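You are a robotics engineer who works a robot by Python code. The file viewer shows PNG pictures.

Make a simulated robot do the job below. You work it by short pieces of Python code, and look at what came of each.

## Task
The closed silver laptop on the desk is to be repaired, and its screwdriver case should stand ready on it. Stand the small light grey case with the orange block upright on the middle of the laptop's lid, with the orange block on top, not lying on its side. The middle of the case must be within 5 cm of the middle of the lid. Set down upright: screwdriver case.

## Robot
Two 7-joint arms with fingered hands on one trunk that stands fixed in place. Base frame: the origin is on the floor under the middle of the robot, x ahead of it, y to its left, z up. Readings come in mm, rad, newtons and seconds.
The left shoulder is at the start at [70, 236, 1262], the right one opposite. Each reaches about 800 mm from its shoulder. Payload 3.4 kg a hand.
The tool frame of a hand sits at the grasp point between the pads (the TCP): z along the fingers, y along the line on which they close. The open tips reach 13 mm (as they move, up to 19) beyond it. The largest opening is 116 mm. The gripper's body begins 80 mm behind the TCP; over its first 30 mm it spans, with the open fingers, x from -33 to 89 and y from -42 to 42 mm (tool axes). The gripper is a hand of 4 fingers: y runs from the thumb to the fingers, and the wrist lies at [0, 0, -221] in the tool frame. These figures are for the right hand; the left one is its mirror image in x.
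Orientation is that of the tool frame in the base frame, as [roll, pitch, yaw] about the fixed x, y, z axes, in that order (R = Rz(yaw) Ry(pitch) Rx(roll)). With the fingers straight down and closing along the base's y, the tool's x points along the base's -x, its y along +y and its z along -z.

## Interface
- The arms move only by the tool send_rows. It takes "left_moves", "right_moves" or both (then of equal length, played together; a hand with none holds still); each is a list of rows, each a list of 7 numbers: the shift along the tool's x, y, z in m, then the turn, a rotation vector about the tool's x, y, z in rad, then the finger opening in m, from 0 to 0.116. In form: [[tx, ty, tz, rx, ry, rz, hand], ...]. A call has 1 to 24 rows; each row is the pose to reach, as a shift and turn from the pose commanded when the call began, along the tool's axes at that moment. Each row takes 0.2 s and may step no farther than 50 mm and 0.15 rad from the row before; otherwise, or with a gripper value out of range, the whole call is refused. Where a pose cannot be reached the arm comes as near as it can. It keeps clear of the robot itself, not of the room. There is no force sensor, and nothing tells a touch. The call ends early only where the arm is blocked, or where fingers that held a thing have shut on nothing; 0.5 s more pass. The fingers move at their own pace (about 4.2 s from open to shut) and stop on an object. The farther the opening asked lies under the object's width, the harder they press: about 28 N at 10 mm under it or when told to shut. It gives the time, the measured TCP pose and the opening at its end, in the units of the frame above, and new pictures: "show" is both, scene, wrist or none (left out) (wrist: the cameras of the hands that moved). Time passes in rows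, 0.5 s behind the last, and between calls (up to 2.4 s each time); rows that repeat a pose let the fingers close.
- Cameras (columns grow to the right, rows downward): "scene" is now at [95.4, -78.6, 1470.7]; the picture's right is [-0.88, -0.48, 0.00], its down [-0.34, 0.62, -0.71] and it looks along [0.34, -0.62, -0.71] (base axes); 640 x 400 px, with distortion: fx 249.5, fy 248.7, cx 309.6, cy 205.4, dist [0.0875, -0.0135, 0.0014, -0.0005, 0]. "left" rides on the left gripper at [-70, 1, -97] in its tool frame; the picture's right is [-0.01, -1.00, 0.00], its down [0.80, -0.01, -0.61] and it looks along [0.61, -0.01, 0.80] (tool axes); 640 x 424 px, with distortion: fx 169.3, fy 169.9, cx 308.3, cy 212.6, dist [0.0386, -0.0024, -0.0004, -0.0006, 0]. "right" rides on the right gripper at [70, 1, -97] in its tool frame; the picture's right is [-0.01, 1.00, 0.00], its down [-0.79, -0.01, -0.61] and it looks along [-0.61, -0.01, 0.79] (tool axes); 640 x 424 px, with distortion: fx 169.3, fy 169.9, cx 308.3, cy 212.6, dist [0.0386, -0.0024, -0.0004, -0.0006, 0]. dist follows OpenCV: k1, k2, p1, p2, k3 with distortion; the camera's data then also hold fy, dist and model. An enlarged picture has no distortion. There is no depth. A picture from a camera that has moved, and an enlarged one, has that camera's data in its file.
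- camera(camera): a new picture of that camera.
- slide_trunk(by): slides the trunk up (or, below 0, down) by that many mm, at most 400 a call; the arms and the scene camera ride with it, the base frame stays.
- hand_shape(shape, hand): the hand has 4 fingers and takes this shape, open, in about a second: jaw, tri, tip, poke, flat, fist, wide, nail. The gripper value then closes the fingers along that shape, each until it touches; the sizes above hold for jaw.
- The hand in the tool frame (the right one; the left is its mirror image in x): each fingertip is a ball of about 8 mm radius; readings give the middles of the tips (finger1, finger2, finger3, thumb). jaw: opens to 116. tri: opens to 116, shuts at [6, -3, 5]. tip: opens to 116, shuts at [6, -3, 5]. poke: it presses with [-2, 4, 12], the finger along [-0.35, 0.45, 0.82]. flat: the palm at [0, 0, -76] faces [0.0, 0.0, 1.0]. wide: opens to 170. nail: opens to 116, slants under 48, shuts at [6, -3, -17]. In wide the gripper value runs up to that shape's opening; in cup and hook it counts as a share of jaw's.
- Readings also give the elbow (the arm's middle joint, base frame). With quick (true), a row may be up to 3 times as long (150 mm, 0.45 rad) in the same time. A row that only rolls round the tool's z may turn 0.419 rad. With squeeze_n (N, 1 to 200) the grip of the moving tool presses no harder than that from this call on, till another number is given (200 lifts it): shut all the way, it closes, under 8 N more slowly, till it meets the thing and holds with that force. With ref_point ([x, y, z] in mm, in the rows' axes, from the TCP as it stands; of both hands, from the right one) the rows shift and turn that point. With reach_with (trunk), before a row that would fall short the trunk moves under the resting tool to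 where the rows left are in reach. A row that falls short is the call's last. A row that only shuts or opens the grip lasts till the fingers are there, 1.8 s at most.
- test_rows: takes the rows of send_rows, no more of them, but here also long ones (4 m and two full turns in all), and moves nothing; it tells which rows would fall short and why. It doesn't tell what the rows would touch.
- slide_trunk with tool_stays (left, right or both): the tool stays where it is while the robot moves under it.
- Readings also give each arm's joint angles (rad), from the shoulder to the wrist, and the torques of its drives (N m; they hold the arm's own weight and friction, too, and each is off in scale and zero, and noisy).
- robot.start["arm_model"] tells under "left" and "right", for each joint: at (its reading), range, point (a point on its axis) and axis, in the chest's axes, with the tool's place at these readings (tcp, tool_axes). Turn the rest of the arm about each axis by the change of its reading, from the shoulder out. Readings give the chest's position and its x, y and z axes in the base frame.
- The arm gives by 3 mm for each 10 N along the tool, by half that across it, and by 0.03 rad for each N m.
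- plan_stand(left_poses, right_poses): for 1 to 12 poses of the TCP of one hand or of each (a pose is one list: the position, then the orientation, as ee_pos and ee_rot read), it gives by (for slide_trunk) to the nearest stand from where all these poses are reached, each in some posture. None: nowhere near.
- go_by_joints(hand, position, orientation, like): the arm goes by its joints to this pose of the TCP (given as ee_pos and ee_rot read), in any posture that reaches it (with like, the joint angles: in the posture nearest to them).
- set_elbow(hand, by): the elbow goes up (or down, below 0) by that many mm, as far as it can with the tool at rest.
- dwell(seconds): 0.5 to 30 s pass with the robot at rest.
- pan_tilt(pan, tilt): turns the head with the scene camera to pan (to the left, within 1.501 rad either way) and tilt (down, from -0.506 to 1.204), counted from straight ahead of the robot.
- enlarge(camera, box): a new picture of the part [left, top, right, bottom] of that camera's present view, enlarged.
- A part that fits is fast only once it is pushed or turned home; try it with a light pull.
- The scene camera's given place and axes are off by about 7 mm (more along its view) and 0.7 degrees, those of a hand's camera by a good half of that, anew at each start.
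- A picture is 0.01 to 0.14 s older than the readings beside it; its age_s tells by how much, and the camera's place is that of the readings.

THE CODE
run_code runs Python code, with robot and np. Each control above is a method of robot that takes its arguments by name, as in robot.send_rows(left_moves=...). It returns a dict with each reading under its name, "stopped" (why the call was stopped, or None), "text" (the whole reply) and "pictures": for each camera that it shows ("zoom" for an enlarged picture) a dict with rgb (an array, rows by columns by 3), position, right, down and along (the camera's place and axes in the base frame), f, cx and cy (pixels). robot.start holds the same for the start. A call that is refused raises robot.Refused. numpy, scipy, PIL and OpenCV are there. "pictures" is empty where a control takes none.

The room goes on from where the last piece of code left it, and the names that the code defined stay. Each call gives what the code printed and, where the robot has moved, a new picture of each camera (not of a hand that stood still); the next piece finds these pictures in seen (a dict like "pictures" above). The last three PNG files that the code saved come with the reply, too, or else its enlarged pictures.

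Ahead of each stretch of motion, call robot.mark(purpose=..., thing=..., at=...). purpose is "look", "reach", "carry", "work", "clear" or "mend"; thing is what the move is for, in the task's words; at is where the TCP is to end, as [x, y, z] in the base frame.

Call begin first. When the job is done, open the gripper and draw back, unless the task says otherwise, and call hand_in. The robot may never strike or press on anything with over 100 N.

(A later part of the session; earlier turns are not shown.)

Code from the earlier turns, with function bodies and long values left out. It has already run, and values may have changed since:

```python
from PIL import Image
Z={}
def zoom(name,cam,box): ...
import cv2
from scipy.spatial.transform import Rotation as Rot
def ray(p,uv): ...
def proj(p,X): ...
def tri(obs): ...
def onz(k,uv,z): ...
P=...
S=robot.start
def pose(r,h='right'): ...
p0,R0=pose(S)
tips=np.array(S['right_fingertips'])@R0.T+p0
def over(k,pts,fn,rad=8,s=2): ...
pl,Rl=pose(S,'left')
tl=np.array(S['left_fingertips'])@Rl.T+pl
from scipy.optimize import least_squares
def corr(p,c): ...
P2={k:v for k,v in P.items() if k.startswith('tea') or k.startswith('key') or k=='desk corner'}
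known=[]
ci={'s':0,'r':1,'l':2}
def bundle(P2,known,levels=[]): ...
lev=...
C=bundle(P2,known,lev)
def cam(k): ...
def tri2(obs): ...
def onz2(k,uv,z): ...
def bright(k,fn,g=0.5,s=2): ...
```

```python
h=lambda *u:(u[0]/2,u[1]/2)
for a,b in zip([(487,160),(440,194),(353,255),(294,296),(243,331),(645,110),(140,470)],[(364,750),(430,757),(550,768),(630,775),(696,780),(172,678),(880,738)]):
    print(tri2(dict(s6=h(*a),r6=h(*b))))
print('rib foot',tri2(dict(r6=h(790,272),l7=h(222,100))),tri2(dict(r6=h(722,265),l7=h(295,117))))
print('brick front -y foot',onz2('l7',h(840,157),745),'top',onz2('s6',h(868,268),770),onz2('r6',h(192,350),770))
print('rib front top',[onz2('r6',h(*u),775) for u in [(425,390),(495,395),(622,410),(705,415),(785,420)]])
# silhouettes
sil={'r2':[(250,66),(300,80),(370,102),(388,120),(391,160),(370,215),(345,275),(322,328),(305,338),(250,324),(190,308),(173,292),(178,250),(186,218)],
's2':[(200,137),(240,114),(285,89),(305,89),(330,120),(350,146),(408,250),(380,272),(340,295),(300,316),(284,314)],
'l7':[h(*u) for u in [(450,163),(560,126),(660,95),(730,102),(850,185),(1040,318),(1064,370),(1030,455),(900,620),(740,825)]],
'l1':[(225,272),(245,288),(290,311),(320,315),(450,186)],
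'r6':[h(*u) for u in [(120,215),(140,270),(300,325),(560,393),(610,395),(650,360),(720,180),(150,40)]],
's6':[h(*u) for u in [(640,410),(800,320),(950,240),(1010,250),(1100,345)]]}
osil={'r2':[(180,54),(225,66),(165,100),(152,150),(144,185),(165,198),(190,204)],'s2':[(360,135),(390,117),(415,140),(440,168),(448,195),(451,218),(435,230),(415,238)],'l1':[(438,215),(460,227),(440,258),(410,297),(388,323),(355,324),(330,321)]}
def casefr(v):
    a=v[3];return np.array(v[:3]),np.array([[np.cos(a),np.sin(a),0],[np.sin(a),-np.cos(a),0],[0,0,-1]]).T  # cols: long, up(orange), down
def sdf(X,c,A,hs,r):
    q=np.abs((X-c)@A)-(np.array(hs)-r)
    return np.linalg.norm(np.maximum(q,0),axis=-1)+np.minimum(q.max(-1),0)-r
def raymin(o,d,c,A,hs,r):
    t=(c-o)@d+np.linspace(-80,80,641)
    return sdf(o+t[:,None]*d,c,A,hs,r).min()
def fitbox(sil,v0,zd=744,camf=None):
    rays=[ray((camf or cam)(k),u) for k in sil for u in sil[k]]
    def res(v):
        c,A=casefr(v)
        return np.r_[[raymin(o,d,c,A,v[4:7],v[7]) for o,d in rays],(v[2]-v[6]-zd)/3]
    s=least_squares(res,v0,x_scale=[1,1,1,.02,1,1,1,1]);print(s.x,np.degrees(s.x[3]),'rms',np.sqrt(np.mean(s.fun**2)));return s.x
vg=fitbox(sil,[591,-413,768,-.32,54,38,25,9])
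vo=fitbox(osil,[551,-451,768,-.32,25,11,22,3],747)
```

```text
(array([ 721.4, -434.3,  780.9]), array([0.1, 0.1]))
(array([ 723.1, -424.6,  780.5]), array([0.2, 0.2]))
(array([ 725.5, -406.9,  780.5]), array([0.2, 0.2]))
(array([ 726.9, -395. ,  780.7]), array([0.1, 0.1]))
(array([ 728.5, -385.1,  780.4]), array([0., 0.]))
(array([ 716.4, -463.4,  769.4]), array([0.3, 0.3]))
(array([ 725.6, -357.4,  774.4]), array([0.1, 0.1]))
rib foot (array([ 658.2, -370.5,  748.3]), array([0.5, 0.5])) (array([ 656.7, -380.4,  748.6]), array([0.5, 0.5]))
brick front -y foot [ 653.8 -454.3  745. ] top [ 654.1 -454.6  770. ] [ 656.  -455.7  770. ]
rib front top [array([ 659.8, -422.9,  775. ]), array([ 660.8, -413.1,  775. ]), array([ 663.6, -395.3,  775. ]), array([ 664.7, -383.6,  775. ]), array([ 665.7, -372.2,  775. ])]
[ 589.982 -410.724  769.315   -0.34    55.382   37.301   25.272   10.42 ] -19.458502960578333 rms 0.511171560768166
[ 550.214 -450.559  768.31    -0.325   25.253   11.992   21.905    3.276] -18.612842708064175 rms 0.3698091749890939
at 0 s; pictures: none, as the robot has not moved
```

```python
def onx(k,uv,x):
    o,d=ray(cam(k),uv);return (o+d*(x-o[0])/d[0])
for n,u,x in [('f1 mcp',(462,155),357.7),('f1 pip',(413,338),357.7),('f1 dip',(412,460),357.7),('f1 tip',(411,524),357.7),('f2 pip',(285,287),395.3),('f2 dip',(290,408),395.3),('f2 tip',(291,472),395.3),('th mcp',(610,55),357.6),('th pip',(678,135),357.6),('th dip',(700,210),357.6),('th tip',(710,248),357.6),('f3 pip',(567,97),396),('f3 dip',(588,172),396)]:
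    print(n,((onx('s3',h(*u),x)-p0)@R0).round(1))
for n,o in {'f1 dip':dict(s3=h(412,460),l5=h(655,545)),'f2 dip':dict(s3=h(290,408),l5=h(990,315)),'f1 pip':dict(s3=h(413,338),l5=h(1110,790))}.items():
    X,e=tri2(o);print(n,((X-p0)@R0).round(1),e)
print('patch',tri2(dict(s4=(563,183),l4=(497,290))))
print('armrest',tri2(dict(r0=(160,15),l4=(438,93))))
print('monitor',tri2(dict(s0=(178,156),r0=(263,286))))
zoom('s7','scene',[212,105,305,208])
zoom('l8','left',[520,170,640,330])
Image.fromarray(cv2.resize(Z['s7']['rgb'],None,fx=2,fy=2,interpolation=cv2.INTER_CUBIC)).save('a.png')
```

```text
f1 mcp [ 19.3  28.2 -76.5]
f1 pip [ 19.2  53.7 -42.3]
f1 dip [ 19.2  61.7 -11.6]
f1 tip [19.1 66.2  5.3]
f2 pip [-18.4  53.9 -42.8]
f2 dip [-18.4  61.4 -11.7]
f2 tip [-18.5  66.1   5.3]
th mcp [ 19.3 -28.4 -73.8]
th pip [ 19.2 -53.9 -38.1]
th dip [ 19.2 -61.5 -10.3]
th tip [ 19.2 -65.2   4.4]
f3 pip [-19.2 -57.2 -36.1]
f3 dip [-19.2 -62.5  -9.5]
f1 dip [ 18.9  61.4 -11.7] [0.3 0.3]
f2 dip [-18.2  61.5 -12. ] [0.1 0.1]
f1 pip [ 17.8  52.4 -41.4] [0.4 0.4]
patch (array([-270.3, -908.3, 1020.4]), array([0.9, 0.9]))
armrest (array([ 210.9, -698.6,  693.8]), array([0.9, 0.9]))
monitor (array([ 930.5, -564.8,  909. ]), array([0.4, 0.4]))
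s7 (397, 640, 3) 968.9 515.7 386.5
l8 (422, 640, 3) 474.1 -222.6 112.9
at 0 s; pictures: a.png
```

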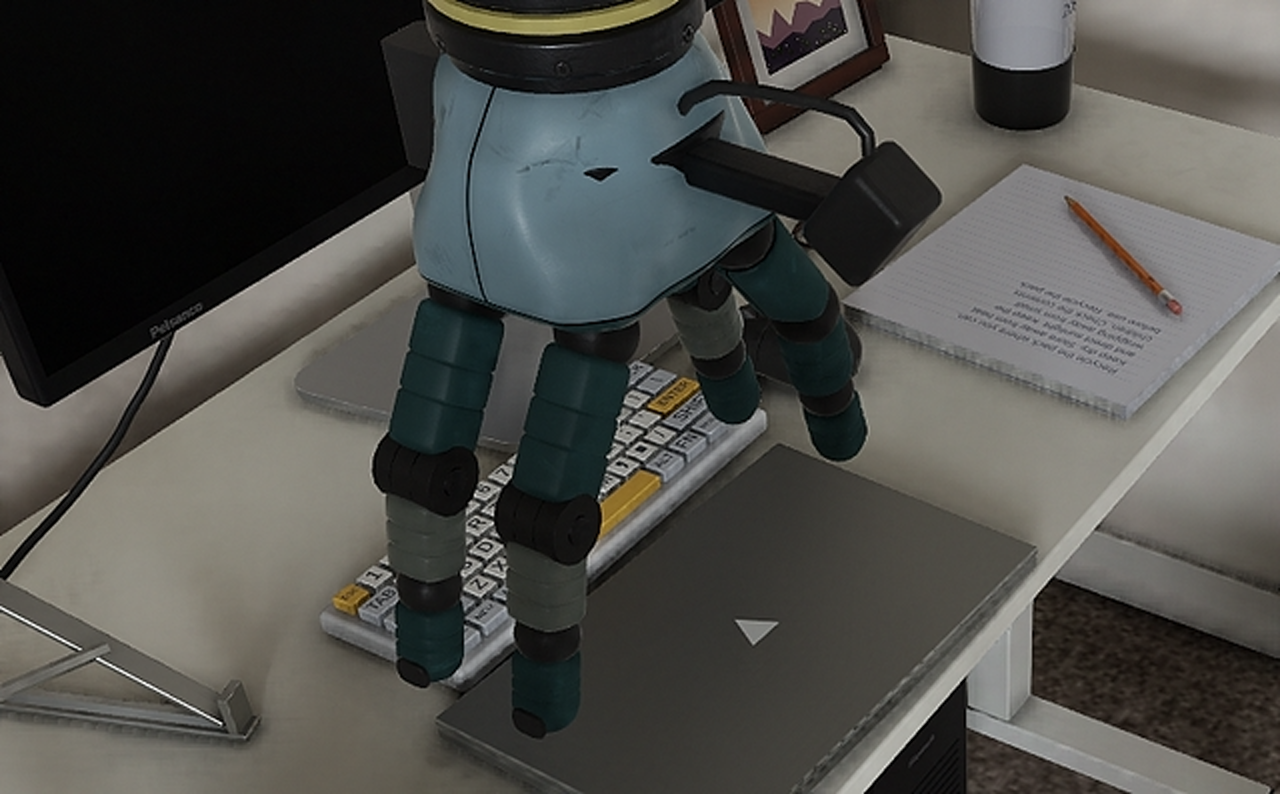

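```python
AM=S['arm_model']['right']
def fk(q,chest):
    T=np.eye(4);el=None
    for i in range(7):
        a=np.array(AM['axis'][i]);a/=np.linalg.norm(a);pt=np.array(AM['point'][i])
        if i==3: el=T[:3,:3]@pt+T[:3,3]
        R=Rot.from_rotvec(a*(q[i]-AM['at'][i])).as_matrix();M=np.eye(4);M[:3,:3]=R;M[:3,3]=pt-R@pt;T=T@M
    return T[:3,:3]@AM['tcp']+T[:3,3]+chest,T[:3,:3]@np.array(AM['tool_axes']).T,el+chest
def ik(p,R,q0,chest):
    rg=np.array(AM['range'])
    def res(q):
        a,B,_=fk(q,chest);return np.r_[(a-p),200*Rot.from_matrix(B@R.T).as_rotvec(),2*(q-q0)]
    s=least_squares(res,q0,bounds=(rg[:,0],rg[:,1]));return s.x,np.abs(s.fun[:6]).max()
eul=lambda R:Rot.from_matrix(R).as_euler('xyz')
UP=np.array([0,0,1.])
def grasp_pose(c,yaw,th,uB,zB,dl=0):
    l=np.array([np.cos(yaw),np.sin(yaw),0]);u=np.array([np.sin(yaw),-np.cos(yaw),0])
    z=-np.sin(th)*u-np.cos(th)*UP;x=np.cos(th)*u-np.sin(th)*UP;R=np.stack([x,np.cross(z,x),z],1)
    B=np.array([c[0],c[1],zB])+uB*u+dl*l
    return B+19*x-5*z,R,l,u
th=np.radians(35)
cc=vg[:3].copy();yaw=np.radians(-19.3)
pg,Rg,l,u=grasp_pose(cc,yaw,th,-2.5,785)
lid=np.array([623.5,-740.5,757])
def place_pose(pg,Rg,cc,l,u,head,cen):
    hd=np.array([np.cos(head),np.sin(head),0])
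    A=np.stack([u,-UP,np.cross(u,-UP)],1);B=np.stack([UP,hd,np.cross(UP,hd)],1);D=B@A.T
    return cen+D@(pg-cc),D@Rg
pp,Rp=place_pose(pg,Rg,cc,l,u,np.radians(-45),lid+[0,0,37.3])
print(pg,eul(Rg),pp,eul(Rp))
chest=np.array(S['chest position'])+[0,0,-285];q=np.array(S['right_joint angles'])
sh=chest+[67,-234.4,0.6]
for n,p,R in [('pre',pg-90*Rg[:,2],Rg),('g',pg,Rg),('lift',pg-60*Rg[:,2],Rg),('above',pp+[0,0,40],Rp),('p',pp,Rp),('back',pp-120*Rp[:,2],Rp)]:
    q,e=ik(p,R,q,chest);print(n,q,round(e,2),fk(q,chest)[2].round(),np.linalg.norm(p-221*R[:,2]-sh).round())
print(robot.plan_stand(right_poses=[list(p)+list(eul(R)) for p,R in [(pg,Rg),(pp,Rp),(pg-60*Rg[:,2],Rg)]])['text'])
```

```text
[ 584.717 -425.761  778.198] [ 3.142  0.611 -1.908] [ 617.219 -734.219  810.232] [ 3.142 -0.96  -0.785]
pre [-1.152  2.427  0.119  0.449  0.205  1.615 -0.263] 2.23 [ 273. -413. 1038.] 581.0
g [-1.152  2.507  0.01   0.723  0.347  1.349 -0.333] 1.69 [ 284. -399. 1042.] 564.0
lift [-1.152  2.473 -0.     0.538  0.332  1.539 -0.303] 1.01 [ 278. -406. 1040.] 574.0
above [-1.057  2.453 -0.257  0.75  -0.377  0.268 -1.237] 0.04 [ 264. -416. 1056.] 558.0
p [-1.152  2.413 -0.157  0.736 -0.57   0.213 -1.085] 0.26 [ 266. -422. 1035.] 560.0
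back [-0.404  2.397 -0.343  1.504 -1.875  0.364 -0.021] 0.18 [ 172. -429. 1147.] 461.0
by: None
at 0 s; pictures: scene
```

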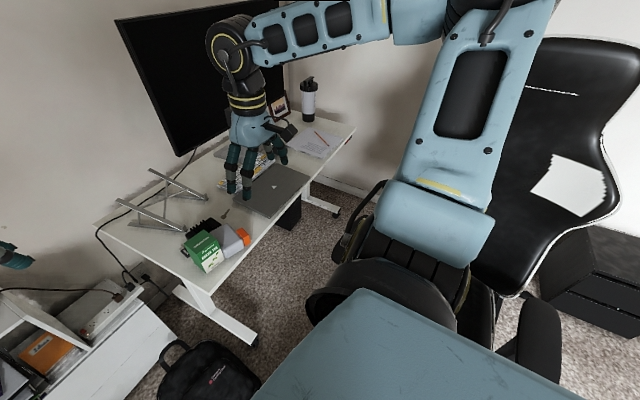

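```python
def ps(*L):
    r=robot.plan_stand(right_poses=[[float(a) for a in list(p)+list(eul(R))] for p,R in L]);return r.get('by',r['text'])
for t in (20,25,30,35):
    pg,Rg,l,u=grasp_pose(cc,yaw,np.radians(t),28-38*np.cos(np.radians(t)),785)
    pp,Rp=place_pose(pg,Rg,cc,l,u,np.radians(-43),lid+[0,0,37.3])
    print(t,'g',ps((pg,Rg)),'p',ps((pp,Rp)),'lift',ps((pg-40*Rg[:,2],Rg)),'all',ps((pg,Rg),(pp,Rp),(pg-40*Rg[:,2],Rg)),
      'horiz',np.linalg.norm((pg-221*Rg[:,2]-sh)[:2]).round(),np.linalg.norm((pp-221*Rp[:,2]-sh)[:2]).round(),'wz',(pg-221*Rg[:,2])[2].round(),(pp-221*Rp[:,2])[2].round())
```

```text
20 g None p -400.0 lift None all None horiz 553.0 526.0 wz 991.0 882.0
25 g None p -300.0 lift None all None horiz 557.0 536.0 wz 982.0 901.0
30 g None p -300.0 lift None all None horiz 560.0 546.0 wz 971.0 919.0
35 g None p None lift None all None horiz 564.0 558.0 wz 959.0 936.0
at 0 s; pictures: scene
```

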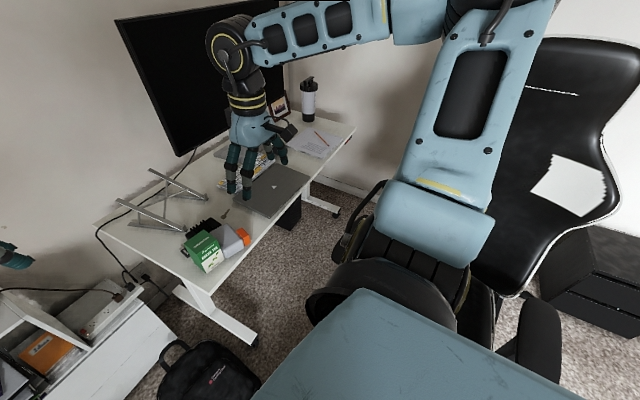

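```python
def row(p0,R0,p,R,w):
    return [float(a) for a in list(R0.T@(p-p0)/1000)+list(Rot.from_matrix(R0.T@R).as_rotvec())+[w/1000]]
for t in (0,20,35):
    pg,Rg,l,u=grasp_pose(cc,yaw,np.radians(t),28-38*np.cos(np.radians(t)),785)
    pp,Rp=place_pose(pg,Rg,cc,l,u,np.radians(-43),lid+[0,0,37.3])
    d=np.array([0,0,270.])
    rows=[row(p0,R0,p+d,R,116) for p,R in [(pg-40*Rg[:,2],Rg),(pg,Rg),(pg-40*Rg[:,2],Rg),(pp+[0,0,40],Rp),(pp,Rp)]]
    r=robot.test_rows(right_moves=rows);print(t,r['text']);print({k:v for k,v in r.items() if k not in('text','pictures')})
```

```text
0 right hand would fall short: row 4, 5 (row 4: joint 2, 5 at its end (1 is at the shoulder); short by 23.0 mm and 0.14 rad; another posture of the arm reaches the last pose; with reach_with the robot looks for a place from which the rows are in reach)
right fingertips at the last pose, as now bent (base frame): [[566.0, -777.0, 1092.0], [566.0, -777.0, 1054.0], [656.0, -681.0, 1054.0], [656.0, -681.0, 1092.0]]
{'stopped': None, 'right hand would fall short': 'row 4, 5 (row 4: joint 2, 5 at its end (1 is at the shoulder); short by 23.0 mm and 0.14 rad; another posture of the arm reaches the last pose; with reach_with the robot looks for a place from which the rows are in reach)', 'right fingertips at the last pose, as now bent (base frame)': [[566.0, -777.0, 1092.0], [566.0, -777.0, 1054.0], [656.0, -681.0, 1054.0], [656.0, -681.0, 1092.0]]}
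20 every row is in reach
right fingertips at the last pose, as now bent (base frame): [[576.0, -786.0, 1092.0], [567.0, -777.0, 1057.0], [656.0, -681.0, 1057.0], [666.0, -690.0, 1093.0]]
{'stopped': None, 'every row is in reach': '', 'right fingertips at the last pose, as now bent (base frame)': [[576.0, -786.0, 1092.0], [567.0, -777.0, 1057.0], [656.0, -681.0, 1057.0], [666.0, -690.0, 1093.0]]}
35 right hand would fall short: row 1, 2, 3 (row 1: joint 1 at its end (1 is at the shoulder); short by 4.0 mm and 0.017 rad; another posture of the arm reaches the last pose; with reach_with the robot looks for a place from which the rows are in reach)
right fingertips at the last pose, as now bent (base frame): [[582.0, -792.0, 1092.0], [567.0, -777.0, 1061.0], [657.0, -681.0, 1061.0], [672.0, -696.0, 1092.0]]
{'stopped': None, 'right hand would fall short': 'row 1, 2, 3 (row 1: joint 1 at its end (1 is at the shoulder); short by 4.0 mm and 0.017 rad; another posture of the arm reaches the last pose; with reach_with the robot looks for a place from which the rows are in reach)', 'right fingertips at the last pose, as now bent (base frame)': [[582.0, -792.0, 1092.0], [567.0, -777.0, 1061.0], [657.0, -681.0, 1061.0], [672.0, -696.0, 1092.0]]}
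at 0 s; pictures: scene
```

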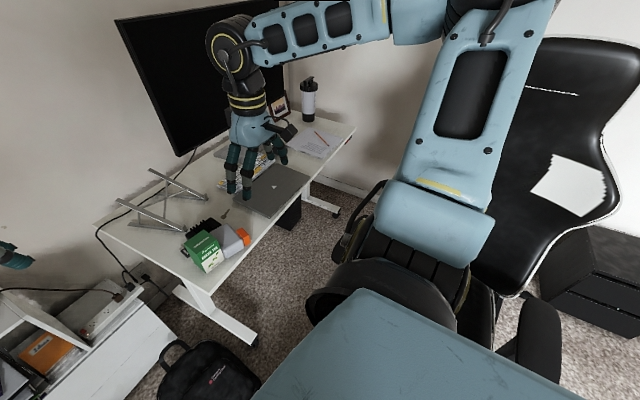

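```python
for t in (25,30,35):
    pg,Rg,l,u=grasp_pose(cc,yaw,np.radians(t),28-38*np.cos(np.radians(t)),785)
    pp,Rp=place_pose(pg,Rg,cc,l,u,np.radians(-43),lid+[0,0,37.3])
    for dz in (270,290,310,330,350):
        d=np.array([0,0,dz])
        rows=[row(p0,R0,p+d,R,116) for p,R in [(pg+[0,0,45],Rg),(pg,Rg),(pg+[-8,-8,40],Rg),(pp+[0,0,40],Rp),(pp,Rp)]]
        r=robot.test_rows(right_moves=rows);print(t,dz,r['text'].split('\n')[0][:150])
pg,Rg,l,u=grasp_pose(cc,yaw,np.radians(35),-2.5,785)
pp,Rp=place_pose(pg,Rg,cc,l,u,np.radians(-55),lid+[0,0,37.3])
chest=np.array(S['chest position'])+[0,0,-280]
rng=np.random.default_rng(0);rg=np.array(AM['range'])
qs=np.array(S['right_joint angles'])
for i in range(40):
    q=rng.uniform(rg[:,0],rg[:,1])
    for j in range(2): q,e=ik(pg+[-40,0,80],Rg,q,chest)
    if e<0.1:
        path=np.array([fk(qs+(q-qs)*s,chest)[0] for s in np.linspace(0,1,21)])
        dd=path[-1]-path[0];dd/=np.linalg.norm(dd)
        print(q.round(2),fk(q,chest)[2].round(),'dev',np.linalg.norm(np.cross(path-path[0],dd),axis=1).max().round(),'minz',path[:,2].min().round())
```

```text
25 270 every row is in reach
25 290 every row is in reach
25 310 every row is in reach
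25 330 every row is in reach
25 350 every row is in reach
30 270 every row is in reach
30 290 every row is in reach
30 310 every row is in reach
30 330 every row is in reach
30 350 every row is in reach
35 270 right hand would fall short: row 2 (row 2: joint 1, 2 at its end (1 is at the shoulder); short by 12.0 mm and 0.0 rad; another posture of the arm reac
35 290 every row is in reach
35 310 every row is in reach
35 330 every row is in reach
35 350 every row is in reach
[-1.15  2.03  1.08  1.   -0.76  1.48  0.15] [ 207. -471. 1030.] dev 58.0 minz 858.0
[ 1.04  0.8  -0.12  1.   -1.89  2.01  0.29] [ 251. -431.  911.] dev 120.0 minz 858.0
[ 2.24  0.39  2.57  1.    0.81  1.49 -0.52] [ 279. -354. 1119.] dev 434.0 minz 702.0
[ 1.72  0.09  1.61  1.    1.89  2.01 -0.64] [ 337. -290. 1024.] dev 384.0 minz 804.0
[ 1.51  1.13 -1.26  1.   -1.13  1.63  0.27] [ 212. -472.  984.] dev 98.0 minz 839.0
[ 1.68  1.14 -1.54  1.   -1.    1.57  0.23] [ 209. -474. 1000.] dev 97.0 minz 828.0
[-1.15  2.03  1.08  1.   -0.76  1.48  0.15] [ 207. -471. 1030.] dev 58.0 minz 858.0
[ 2.05  0.2   2.17  1.    1.27  1.7  -0.64] [ 311. -314. 1092.] dev 412.0 minz 754.0
[-1.12  2.04  1.03  1.    2.41 -1.47 -3.  ] [ 207. -470. 1034.] dev 257.0 minz 852.0
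[ 2.24  1.   -2.56  1.   -0.45  1.39  0.03] [ 212. -458. 1065.] dev 94.0 minz 775.0
[ 1.72  0.09  1.61  1.    1.89  2.01 -0.64] [ 337. -290. 1024.] dev 384.0 minz 804.0
[ 2.24  0.38  2.55  1.    0.82  1.5  -0.53] [ 280. -352. 1118.] dev 433.0 minz 704.0
[ 1.78  0.1   1.71  1.   -1.36 -1.96  2.49] [ 335. -291. 1036.] dev 637.0 minz 799.0
[ 1.04  0.8  -0.12  1.    1.25 -2.01 -2.85] [ 251. -431.  911.] dev 406.0 minz 852.0
[ 1.89  0.12  1.88  1.   -1.56 -1.86  2.48] [ 328. -296. 1059.] dev 635.0 minz 779.0
[-0.81  2.57 -0.26  1.   -2.73 -1.39  2.78] [ 252. -392. 1120.] dev 159.0 minz 858.0
[ 2.15  0.28  2.36  1.    1.05  1.59 -0.59] [ 297. -331. 1108.] dev 423.0 minz 730.0
[-1.08  2.05  0.95  1.   -0.68  1.45  0.13] [ 208. -468. 1039.] dev 50.0 minz 858.0
[ 1.04  0.8  -0.12  1.   -1.89  2.01  0.29] [ 251. -431.  911.] dev 120.0 minz 858.0
[-1.14  2.03  1.06  1.   -0.75  1.47  0.15] [ 207. -470. 1031.] dev 57.0 minz 858.0
[-0.81  2.57 -0.26  1.   -2.73 -1.39  2.78] [ 252. -392. 1120.] dev 159.0 minz 858.0
[ 2.13  0.26  2.33  1.    1.09  1.61 -0.6 ] [ 300. -328. 1105.] dev 421.0 minz 734.0
[ 1.33  1.09 -0.94  1.    1.85 -1.71 -2.85] [ 217. -468.  965.] dev 331.0 minz 838.0
[ 1.67  1.14 -1.52  1.   -1.01  1.58  0.24] [ 209. -474.  999.] dev 97.0 minz 828.0
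at 0 s; pictures: scene
```

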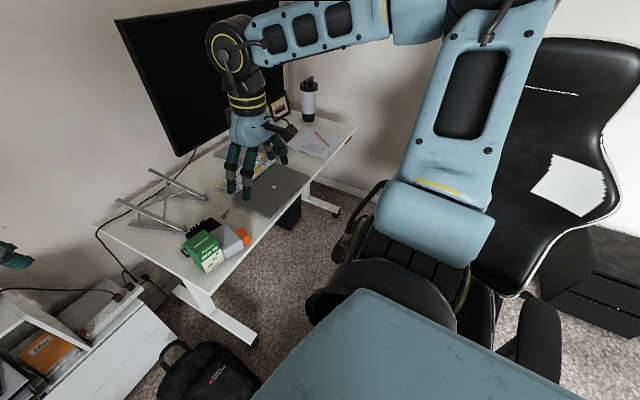

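```python
def margin(p,R,chest):
    q0=np.array([-1.1,2.45,0,.7,.3,1.3,-.3])
    def res(q):
        a,B,_=fk(q,chest);return np.r_[10*(a-p),2000*Rot.from_matrix(B@R.T).as_rotvec(),np.exp(-10*(q[0]+1.152)),np.exp(-10*(2.5656-q[1])),.01*(q-q0)]
    s=least_squares(res,q0);return s.x.round(2)
for t in (30,33,35):
  for dz in (320,345,370):
    chest=np.array(S['chest position'])+[0,0,-dz];sh=chest+[67,-234.4,0.6]
    pg,Rg,l,u=grasp_pose(cc,yaw,np.radians(t),28.5-38*np.cos(np.radians(t)),785)
    pp,Rp=place_pose(pg,Rg,cc,l,u,np.radians(-45),lid+[0,0,37.3])
    print(t,dz,[(margin(p,R,chest)[[0,1,3,5]],np.linalg.norm(p-221*R[:,2]-sh).round()) for p,R in [(pg+[-10,0,45],Rg),(pg,Rg),(pp,Rp)]])
```

```text
30 320 [(array([-0.98,  2.37,  0.77,  1.44]), np.float64(556.0)), (array([-1.09,  2.45,  0.71,  1.38]), np.float64(561.0)), (array([-1.29,  2.39, -0.48,  0.27]), np.float64(547.0))]
30 345 [(array([-0.97,  2.37,  0.72,  1.51]), np.float64(560.0)), (array([-1.06,  2.43,  0.69,  1.44]), np.float64(563.0)), (array([-1.22,  2.39, -0.49,  0.32]), np.float64(546.0))]
30 370 [(array([-0.98,  2.39,  0.65,  1.58]), np.float64(565.0)), (array([-1.05,  2.43,  0.64,  1.5 ]), np.float64(566.0)), (array([-1.17,  2.39, -0.48,  0.37]), np.float64(547.0))]
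33 320 [(array([-0.99,  2.37,  0.75,  1.45]), np.float64(558.0)), (array([-1.11,  2.46,  0.68,  1.4 ]), np.float64(563.0)), (array([-1.31,  2.4 , -0.41,  0.37]), np.float64(554.0))]
33 345 [(array([-0.98,  2.37,  0.7 ,  1.51]), np.float64(562.0)), (array([-1.08,  2.44,  0.66,  1.45]), np.float64(564.0)), (array([-1.25,  2.4 , -0.41,  0.42]), np.float64(554.0))]
33 370 [(array([-0.98,  2.38,  0.63,  1.58]), np.float64(566.0)), (array([-1.06,  2.43,  0.62,  1.51]), np.float64(567.0)), (array([-1.2 ,  2.4 , -0.4 ,  0.47]), np.float64(555.0))]
35 320 [(array([-1.  ,  2.38,  0.74,  1.46]), np.float64(559.0)), (array([-1.13,  2.46,  0.66,  1.42]), np.float64(564.0)), (array([-1.05,  2.32,  0.75,  0.33]), np.float64(558.0))]
35 345 [(array([-0.99,  2.37,  0.69,  1.52]), np.float64(562.0)), (array([-1.09,  2.45,  0.64,  1.47]), np.float64(566.0)), (array([-1.  ,  2.31,  0.75,  0.39]), np.float64(559.0))]
35 370 [(array([-0.99,  2.38,  0.62,  1.59]), np.float64(567.0)), (array([-1.07,  2.44,  0.6 ,  1.52]), np.float64(568.0)), (array([-0.95,  2.29,  0.73,  0.46]), np.float64(560.0))]
at 0 s; pictures: none, as the robot has not moved
```

```python
from scipy.spatial.transform import Slerp
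def slerp(Ra,Rb,s): return Ra@Rot.from_rotvec(s*Rot.from_matrix(Ra.T@Rb).as_rotvec()).as_matrix()
def ease(n,a=.25):
    t=(np.arange(n)+.5)/n;v=np.minimum(1,np.minimum(t,1-t)/a);s=np.cumsum(v);return s/s[-1]
th=np.radians(33)
for e in ([0,0,0],[6,0,0],[0,6,0],[0,-6,0],[0,0,-6],[-6,0,0],[-6,6,-6]):
    pg,Rg,l,u=grasp_pose(cc,yaw,th,-3.5,785)
    pp,Rp=place_pose(pg,Rg,cc,l,u,np.radians(-48),lid+[0,0,37.3])
    d=np.array([0,0,335.])+e
    ph=pg+[0,0,50]+8*u
    L=[(p0+(ph+d-p0)*s,slerp(R0,Rg,s)) for s in ease(12)]+[(pg+d+(ph-pg)*s,Rg) for s in (.6,.3,0,.5)]
    L+=[(d+ph+(pp+[0,0,30]-ph)*s,slerp(Rg,Rp,s)) for s in np.linspace(0,1,7)]+[(pp+d,Rp)]
    print(e,robot.test_rows(right_moves=[row(p0,R0,p,R,116) for p,R in L])['text'].split('\n')[0][:170])
```

```text
[0, 0, 0] right hand would fall short: row 19, 20 (row 19: joint 1, 2 at its end (1 is at the shoulder); short by 52.0 mm and 0.332 rad; another posture of the arm reaches the last
[6, 0, 0] right hand would fall short: row 18, 19, 20 (row 18: joint 1, 2 at its end (1 is at the shoulder); short by 34.0 mm and 0.209 rad; another posture of the arm reaches the 
[0, 6, 0] every row is in reach
[0, -6, 0] right hand would fall short: row 18, 19, 20 (row 18: joint 1, 2 at its end (1 is at the shoulder); short by 26.0 mm and 0.157 rad; another posture of the arm reaches the 
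[0, 0, -6] right hand would fall short: row 19 (row 19: joint 1, 2 at its end (1 is at the shoulder); short by 27.0 mm and 0.157 rad; another posture of the arm reaches the last pos
[-6, 0, 0] every row is in reach
[-6, 6, -6] every row is in reach
at 0 s; pictures: scene
```

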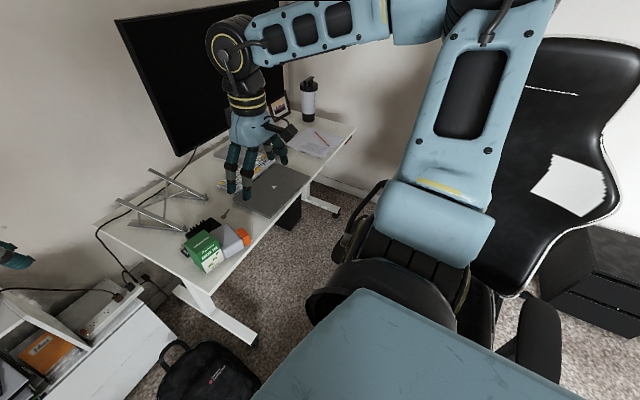

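```python
W=lambda p,R:p-221*R[:,2]
for e in ([0,0,0],[6,0,0],[0,6,0],[0,-6,0],[0,0,-6],[-6,0,0],[5,-5,-5],[0,0,8]):
    d=np.array([0,0,335.])+e
    L=[(p0+(ph+d-p0)*s,slerp(R0,Rg,s)) for s in ease(10)]+[(pg+d+(ph-pg)*s,Rg) for s in (.5,0,.5)]
    wa,wb=W(ph+[-15,0,0],Rg),W(pp+[0,0,30],Rp)
    for s in np.linspace(0,1,10):
        R=slerp(Rg,Rp,s);L.append((d+wa+(wb-wa)*s+np.sin(np.pi*s)*np.array([-10,8,35])+221*R[:,2],R))
    L+=[(pp+d,Rp)]
    print(e,robot.test_rows(right_moves=[row(p0,R0,p,R,116) for p,R in L])['text'].split('\n')[0][:170])
print(np.array([p-d for p,R in L]).round())
```

```text
[0, 0, 0] every row is in reach
[6, 0, 0] every row is in reach
[0, 6, 0] every row is in reach
[0, -6, 0] every row is in reach
[0, 0, -6] every row is in reach
[-6, 0, 0] every row is in reach
[5, -5, -5] every row is in reach
[0, 0, 8] every row is in reach
[[ 382. -394.  816.]
 [ 398. -397.  817.]
 [ 425. -402.  819.]
 [ 453. -407.  821.]
 [ 480. -413.  822.]
 [ 507. -418.  824.]
 [ 534. -423.  826.]
 [ 561. -428.  827.]
 [ 577. -432.  828.]
 [ 582. -433.  829.]
 [ 584. -429.  804.]
 [ 585. -425.  779.]
 [ 584. -429.  804.]
 [ 567. -433.  829.]
 [ 558. -466.  819.]
 [ 552. -503.  813.]
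 [ 551. -541.  810.]
 [ 554. -579.  810.]
 [ 561. -617.  813.]
 [ 571. -653.  817.]
 [ 585. -685.  822.]
 [ 601. -712.  830.]
 [ 617. -733.  839.]
 [ 617. -733.  809.]]
at 0 s; pictures: scene
```

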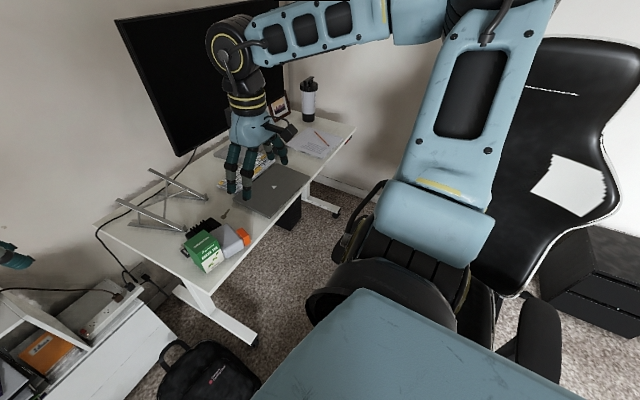

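```python
robot.mark(purpose='reach',thing='screwdriver case',at=[float(a) for a in pg.round()])
r1=robot.slide_trunk(by=-325);print(r1['text'])
```

```text
time: 4.5
left_ee_pos: [474.5, -2.6, 890.7]
left_ee_rot: [3.14, -0.003, -3.14]
left_gripper_width: 115.8
left_shape: jaw
left_fingertips: [[-19.2, 66.2, 4.3], [19.3, 65.2, 4.5], [18.8, -66.5, 5.7], [-19.0, -66.7, 4.4]]
left_joint angles: [1.969, 0.173, -1.55, 1.267, -1.22, 1.768, -0.438]
left_joint torques: [10.2, 2.62, 3.89, -1.32, -0.17, -0.05, 0.23]
left_elbow: [324.1, 252.4, 1045.3]
right_ee_pos: [377.6, -392.5, 831.5]
right_ee_rot: [3.139, -0.002, 3.141]
right_gripper_width: 115.9
right_shape: jaw
right_fingertips: [[19.1, 65.9, 5.0], [-18.5, 65.9, 4.9], [-19.4, -65.7, 4.6], [19.2, -66.5, 5.6]]
right_joint angles: [0.091, 2.332, -0.133, 1.995, -0.86, 1.278, 1.796]
right_joint torques: [5.63, 6.67, 3.91, -3.05, -0.12, 0.04, -0.06]
right_elbow: [83.7, -439.3, 1125.6]
trunk travel left (down, up): [-443.0, 497.0]
chest position: [2.1, -1.4, 937.3]
chest axes: [[1.0, 0.0, -0.0024], [0.0, 1.0, 0.0014], [0.0024, -0.0014, 1.0]]
head pan, tilt: [-1.07, 0.78]
at 4 s; pictures: scene, right, left
```

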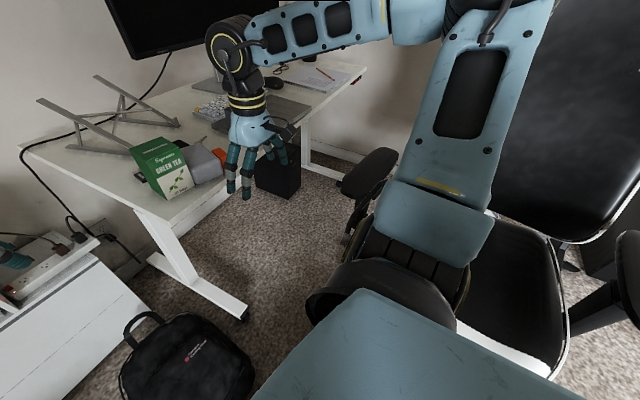

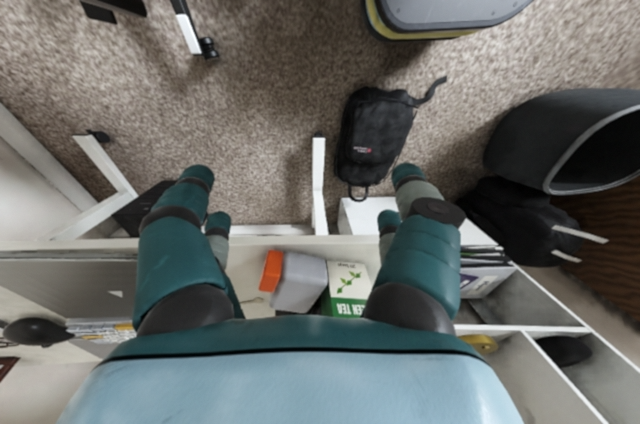

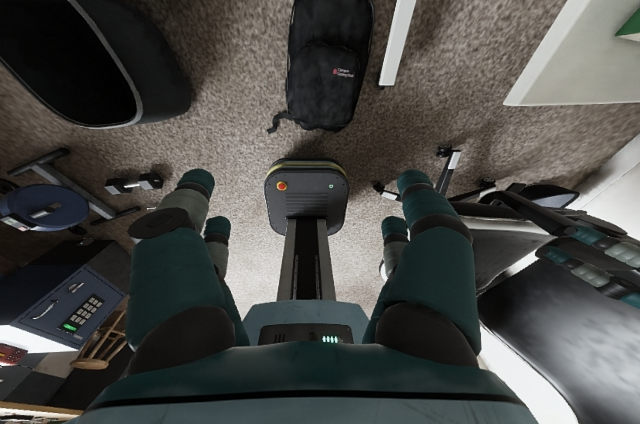

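```python
def save(k,fn,s=2): Image.fromarray(cv2.resize(Z[k]['rgb'],None,fx=s,fy=s,interpolation=cv2.INTER_CUBIC)).save(fn)
zoom('r10','right',[250,235,380,322]);save('r10','a.png')
zoom('s10','scene',[120,125,240,215]);save('s10','b.png')
zoom('r11','right',[0,235,160,335]);save('r11','c.png')
print(Z['r10']['position'],Z['s10']['position'])
```

```text
r10 (422, 640, 3) 838.2 287.1 -109.9
s10 (397, 640, 3) 1111.2 877.3 354.3
r11 (422, 640, 3) 741.8 1249.9 -90.5
[ 308.3 -393.3  929.6] [  94.7  -78.2 1146.1]
at 4 s; pictures: a.png, b.png, c.png
```

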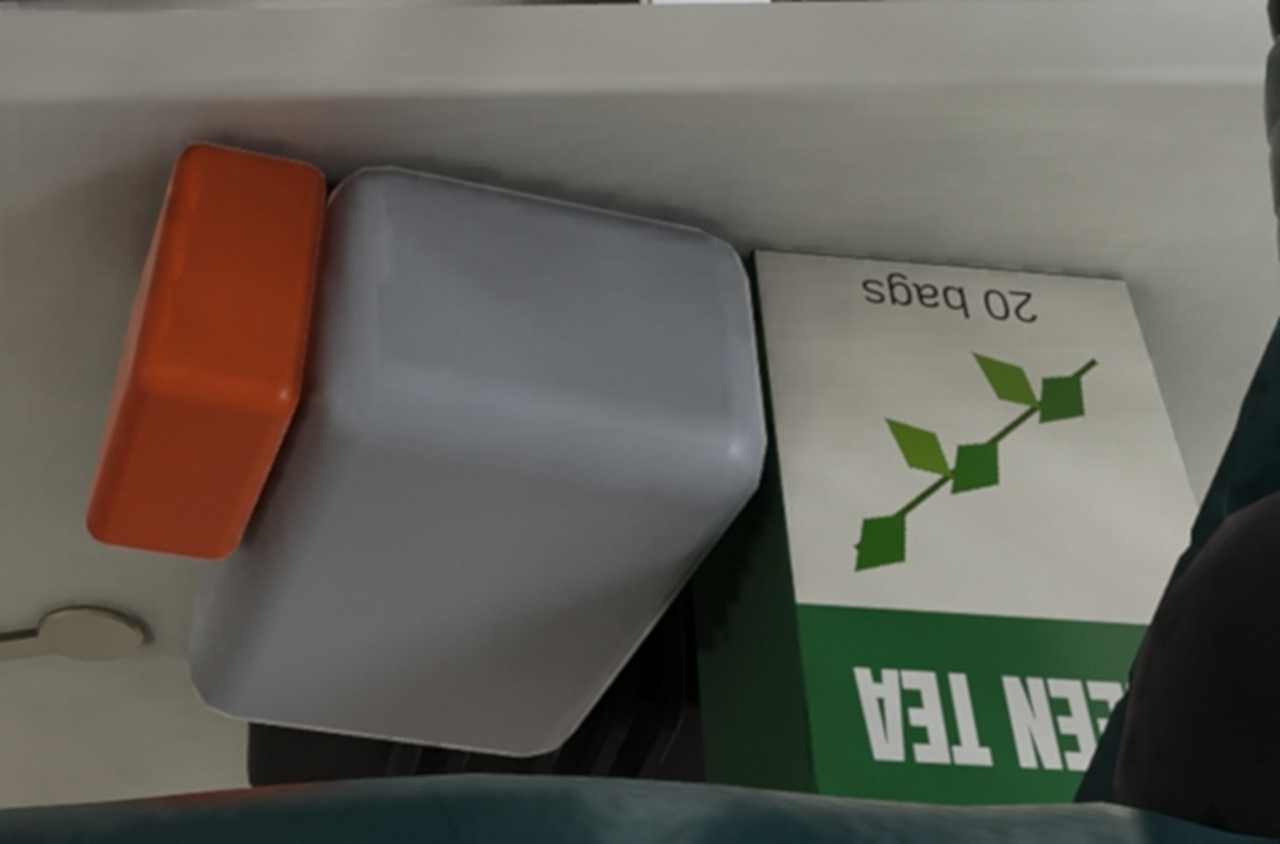

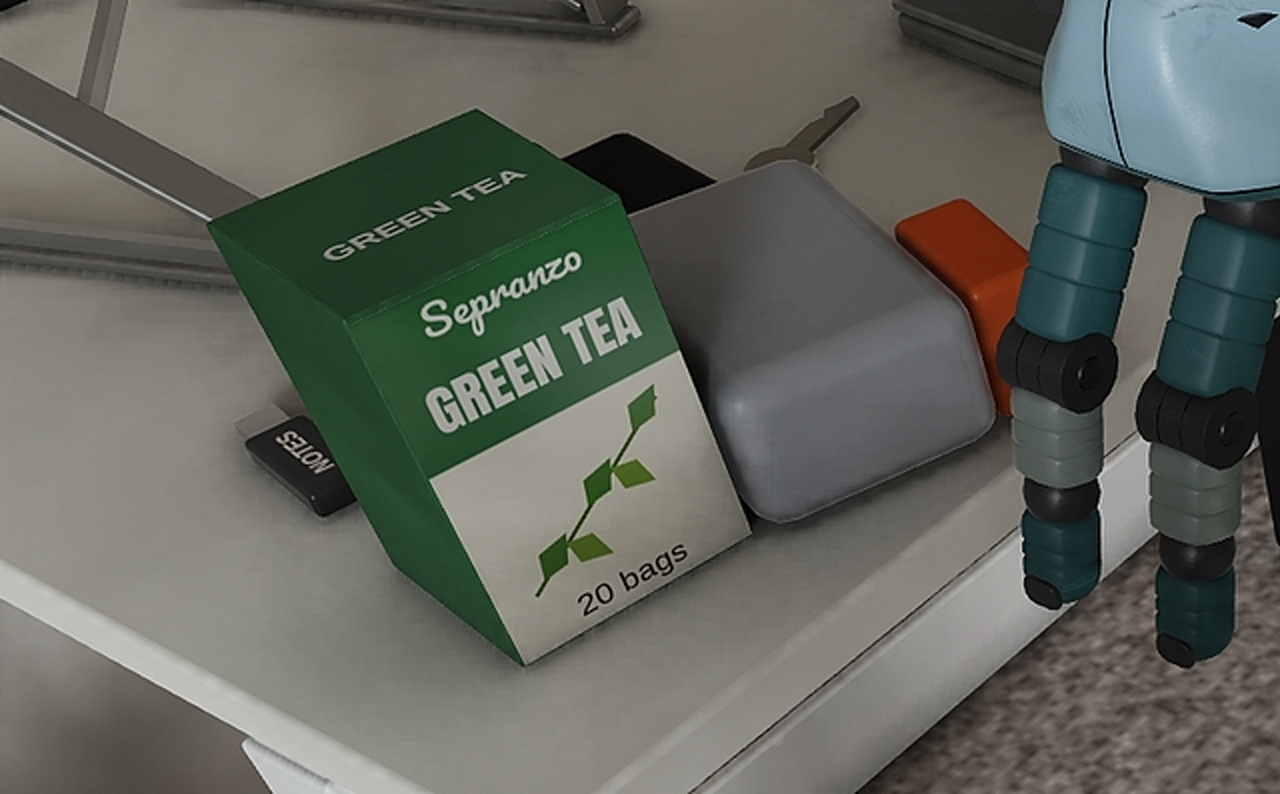

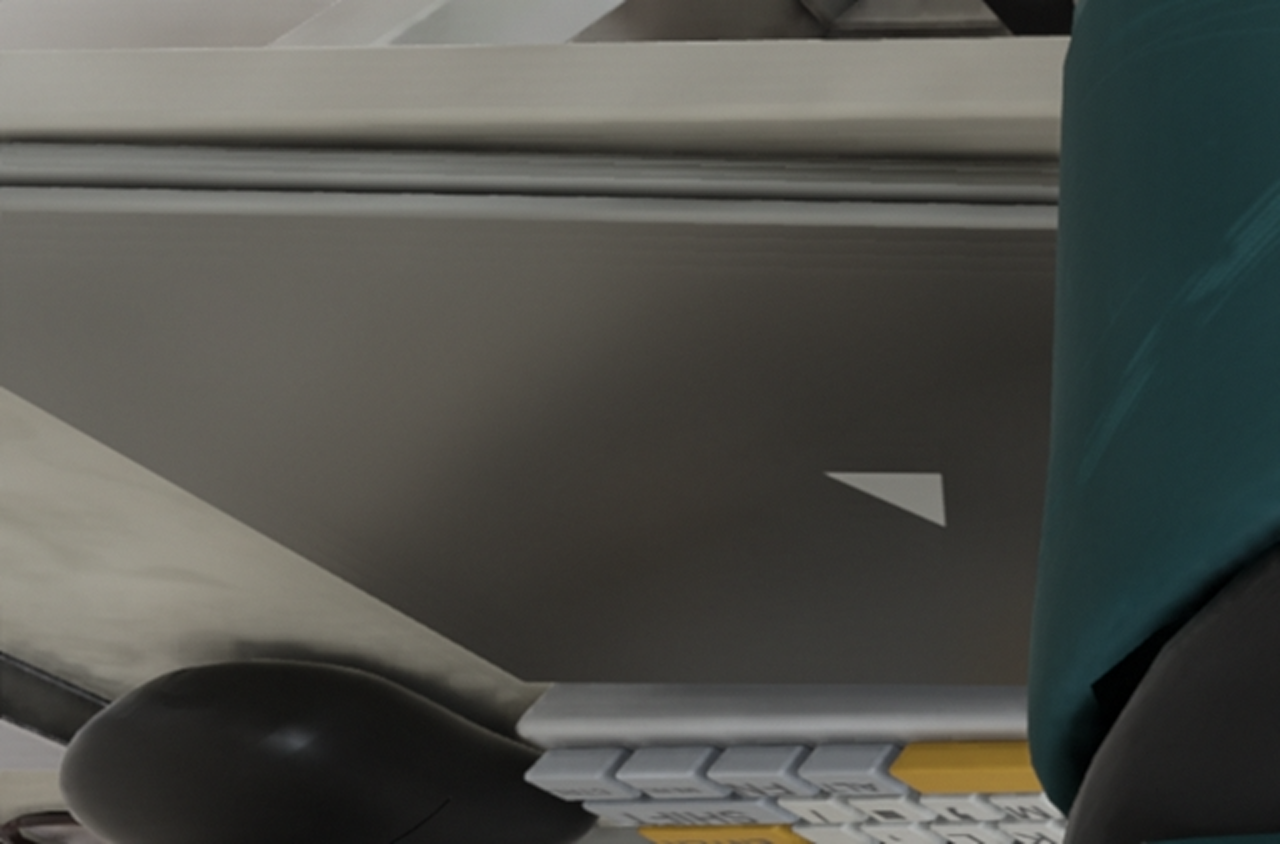

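```python
P3={k:dict(v) for k,v in P2.items() if not k.startswith('pencil')}
P3['tea ft+y']['s10']=h(347,322);P3['tea ft-y']['s10']=h(620,195);P3['tea rt-y']['s10']=h(476,109);P3['tea rt+y']['s10']=h(207,222)
P3['tea fb+y'].update(s10=h(525,666),r10=h(1125,280));P3['tea fb-y'].update(s10=h(752,533),r10=h(755,251))
P3['tea band']=dict(s10=h(680,351),r10=h(797,603),r2=(399,187),s2=(253,246))
P3['leaf']=dict(s10=h(655,384),r10=h(855,571),r2=(422,182))
P3['key']['r10']=h(92,635);P3['keytip']['s10']=h(856,99)
P3['lap r+y']['s10']=h(892,0)
P3['logo a']=dict(s3=h(623,467),r11=h(941,473),l3=(630,138))
P3['logo b']=dict(s3=h(651,442),r11=h(822,472))
P3['logo c']=dict(s3=h(603,439),r11=h(946,527))
P3['lap r-y']=dict(s3=h(650,260),r11=h(522,681))
lev3=lev+[('lap f+y','lap r-y',0,1),('logo a','logo b',0,.5),('logo a','logo c',0,.5),('logo a','lap r-y',1,1)]
C=bundle(P3,known,lev3)
sil['r10']=[h(*a) for a in [(385,166),(550,197),(705,230),(742,260),(758,360),(766,445),(752,495),(660,620),(565,740),(525,756),(400,741),(240,718),(195,685),(195,620)]]
sil['s10']=[h(*a) for a in [(660,202),(765,162),(805,165),(870,225),(994,415),(975,440),(880,485),(780,523)]]
osil['r10']=[h(*a) for a in [(195,143),(260,151),(318,166),(170,190),(125,340),(87,520),(100,541),(215,559)]]
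osil['s10']=[h(*a) for a in [(900,222),(955,200),(1000,226)]]
vg=fitbox(sil,vg);vo=fitbox(osil,vo,747)
for a,b in zip([(487,160),(440,194),(243,331),(645,110),(140,470)],[(364,750),(430,757),(696,780),(172,678),(880,738)]):
    print(tri2(dict(s6=h(*a),r6=h(*b))))
print('rib foot',tri2(dict(r6=h(790,272),l7=h(222,100))))
```

```text
cost 32.782311770475005
[[  5.036  -3.767 -12.871  -0.004   0.007  -0.015]
 [  3.039   1.02   -0.154  -0.01    0.011   0.004]
 [  2.601  -2.393   4.475  -0.002  -0.002   0.008]]
tea ft+y [ 567.9 -289.5  856.3] [1.1 0.9 1.2]
tea ft-y [ 557.2 -357.6  855.6] [1.1 0.9 1.2]
tea rt-y [ 621.1 -367.4  855. ] [1.2 1.1 1.2]
tea rt+y [ 631.7 -299.5  855.3] [1.2 1.1 1.2]
tea fb+y [ 567.9 -289.4  746.9] [1.2 0.9 1.1]
tea fb-y [ 557.1 -357.   747.1] [1.3 0.9 1.2]
desk corner [ 518.  -243.9  738.7] [1.3 1.  2.3]
key [ 692.4 -498.6  748.7] [1.9 1.3 1.1]
keytip [ 704.6 -544.5  746.9] [2.6 1.9 2.5]
lap f+y [ 531.9 -576.9  759.8] [1.4 1.4 1.4]
lap r+y [ 724.9 -589.6  759.7] [2.2 1.9 1.6]
lap f-y [ 516.8 -879.7  759.8] [2.2 2.2 1.7]
pad f+y [  547.3 -1056.4   745.4] [ 7.3 16.6 12.3]
pad f-y [  530.7 -1295.8   745.4] [ 7.1 22.  12.3]
pad r+y [  774.8 -1069.8   745.4] [12.1 16.9 12.4]
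tea band [ 557.9 -357.4  809.6] [1.2 0.9 1. ]
leaf [ 557.9 -347.6  804.7] [1.3 0.9 1.1]
logo a [ 609.2 -720.2  762. ] [1.7 2.  1.3]
logo b [ 608.4 -744.8  762. ] [2.2 2.4 1.3]
logo c [ 632.3 -734.1  762. ] [2.3 2.4 1.3]
lap r-y [ 707.4 -889.7  760.6] [2.9 3.3 1.3]
[ 588.643 -409.202  770.749   -0.339   55.245   37.105   25.256   10.649] -19.41244448766064 rms 0.532611382402572
[ 548.676 -448.734  770.311   -0.34    25.147   12.052   23.153    4.383] -19.494800190106893 rms 0.5189963648492331
(array([ 720.5, -432.8,  780.9]), array([0., 0.]))
(array([ 722.3, -423.2,  780.4]), array([0.1, 0.1]))
(array([ 727.9, -383.7,  780.2]), array([0.1, 0.1]))
(array([ 715.4, -461.8,  769.5]), array([0.3, 0.3]))
(array([ 725.1, -356. ,  774.2]), array([0.1, 0.1]))
rib foot (array([ 656.7, -369.2,  749.7]), array([0.5, 0.5]))
at 4 s; pictures: none, as the robot has not moved
```

```python
cc=np.array([588.6,-409.2,771.3]);yaw=np.radians(-19.4);lid=np.array([620,-734,761.5])
th=np.radians(33)
pg,Rg,l,u=grasp_pose(cc,yaw,th,-3.5,786.5)
pc=np.array([377.4,-392.8,832.4]);Rc=pose(r1)[1]
def go(L,show='none',**kw):
    global pc,Rc
    rows=[row(pc,Rc,p,R,w) for p,R,w in L]
    t=robot.test_rows(right_moves=rows)['text']
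    if not t.startswith('every row'): print('NOT SENT',t);return None
    r=robot.send_rows(right_moves=rows,**kw)
    pc,Rc=L[-1][0].copy(),L[-1][1].copy()
    p,R=pose(r)
    print('stopped',r['stopped'],'err',p-pc,Rot.from_matrix(R@Rc.T).as_rotvec())
    print('\n'.join(s for s in r['text'].split('\n') if not s.startswith('left')))
    return r
robot.mark(purpose='reach',thing='screwdriver case',at=[float(a) for a in pg.round()])
r=robot.hand_shape(shape='wide',hand='right');print(r['right_fingertips'],r['right_gripper_width'],r['right_ee_pos'])
ph=pg+[0,0,45]+10*u
r2=go([(pc+(ph-pc)*s+np.array([0,-12,12])*np.sin(np.pi*s),slerp(Rc,Rg,s),124) for s in ease(13)])
```

```text
[[19.9, 91.1, -11.5], [-19.2, 92.0, -10.6], [-18.4, -92.0, -10.4], [18.1, -91.0, -10.6]] 164.0 [377.5, -392.5, 831.0]
stopped None err [-2.644  1.33   1.955] [0.003 0.001 0.003]
time: 9.3
right_ee_pos: [577.6, -431.6, 827.3]
right_ee_rot: [3.139, 0.578, -1.908]
right_gripper_width: 123.7
right_shape: wide
right_fingertips: [[18.7, 70.5, 2.6], [-18.5, 70.0, 3.2], [-18.4, -70.2, 2.8], [18.6, -70.0, 2.0]]
right_joint angles: [-1.075, 2.314, 0.661, 0.67, -0.379, 1.524, -0.016]
right_joint torques: [12.79, 4.13, 3.1, -2.77, 0.32, 0.03, -0.06]
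right_elbow: [254.7, -424.9, 1013.3]
right joints allow a turn about the tool's z of: [3.142, -2.967]
trunk travel left (down, up): [-443.0, 497.0]
chest position: [3.3, -1.3, 937.8]
chest axes: [[1.0, 0.0, -0.0031], [0.0, 1.0, 0.0016], [0.0031, -0.0016, 1.0]]
head pan, tilt: [-1.07, 0.78]
at 9 s; pictures: scene, right
```

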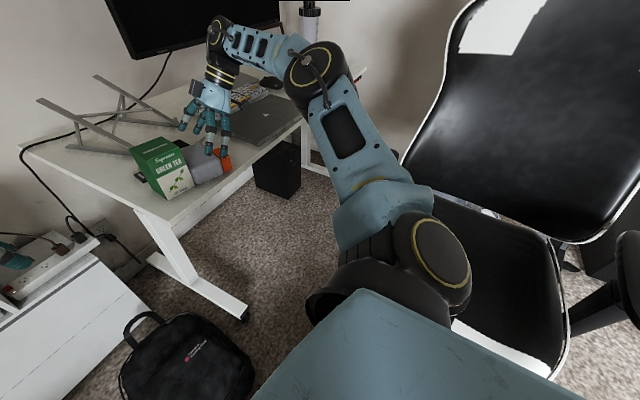

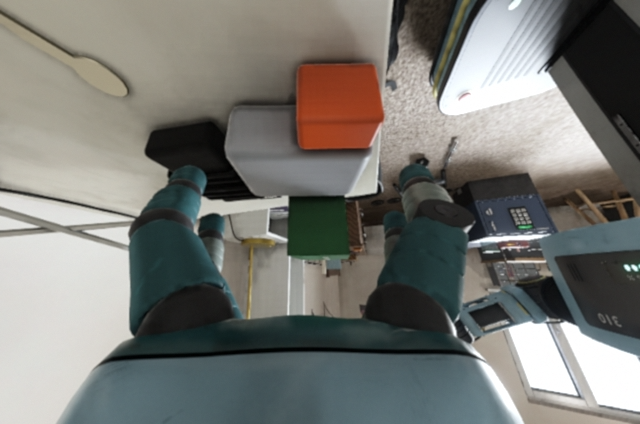

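```python
zoom('r20','right',[135,45,405,225]);bright('r20','a.png',0.7)
zoom('s20','scene',[155,90,255,190]);save('s20','b.png')
def tcp_from_cam(p):
    A0=np.stack([Z['r0'][k] for k in('right','down','along')],1);A=np.stack([p[k] for k in('right','down','along')],1)
    R=A@A0.T@R0
    return p['position']-R@[70,1,-97],R
a,R=tcp_from_cam(Z['r20']);print(a,pc,Rot.from_matrix(R@Rc.T).as_rotvec())
print(fk(np.array(r2['right_joint angles']),np.array(r2['chest position']))[0],fk(np.array(r1['right_joint angles']),np.array(r1['chest position']))[0])
```

```text
r20 (422, 640, 3) 412.1 406.9 392.3
s20 (397, 640, 3) 1006.4 730.1 457.8
[ 578.206 -431.499  826.435] [ 580.244 -432.93   825.345] [0.001 0.002 0.002]
[ 576.527 -430.761  831.393] [ 374.231 -391.039  835.695]
at 9 s; pictures: a.png, b.png
```

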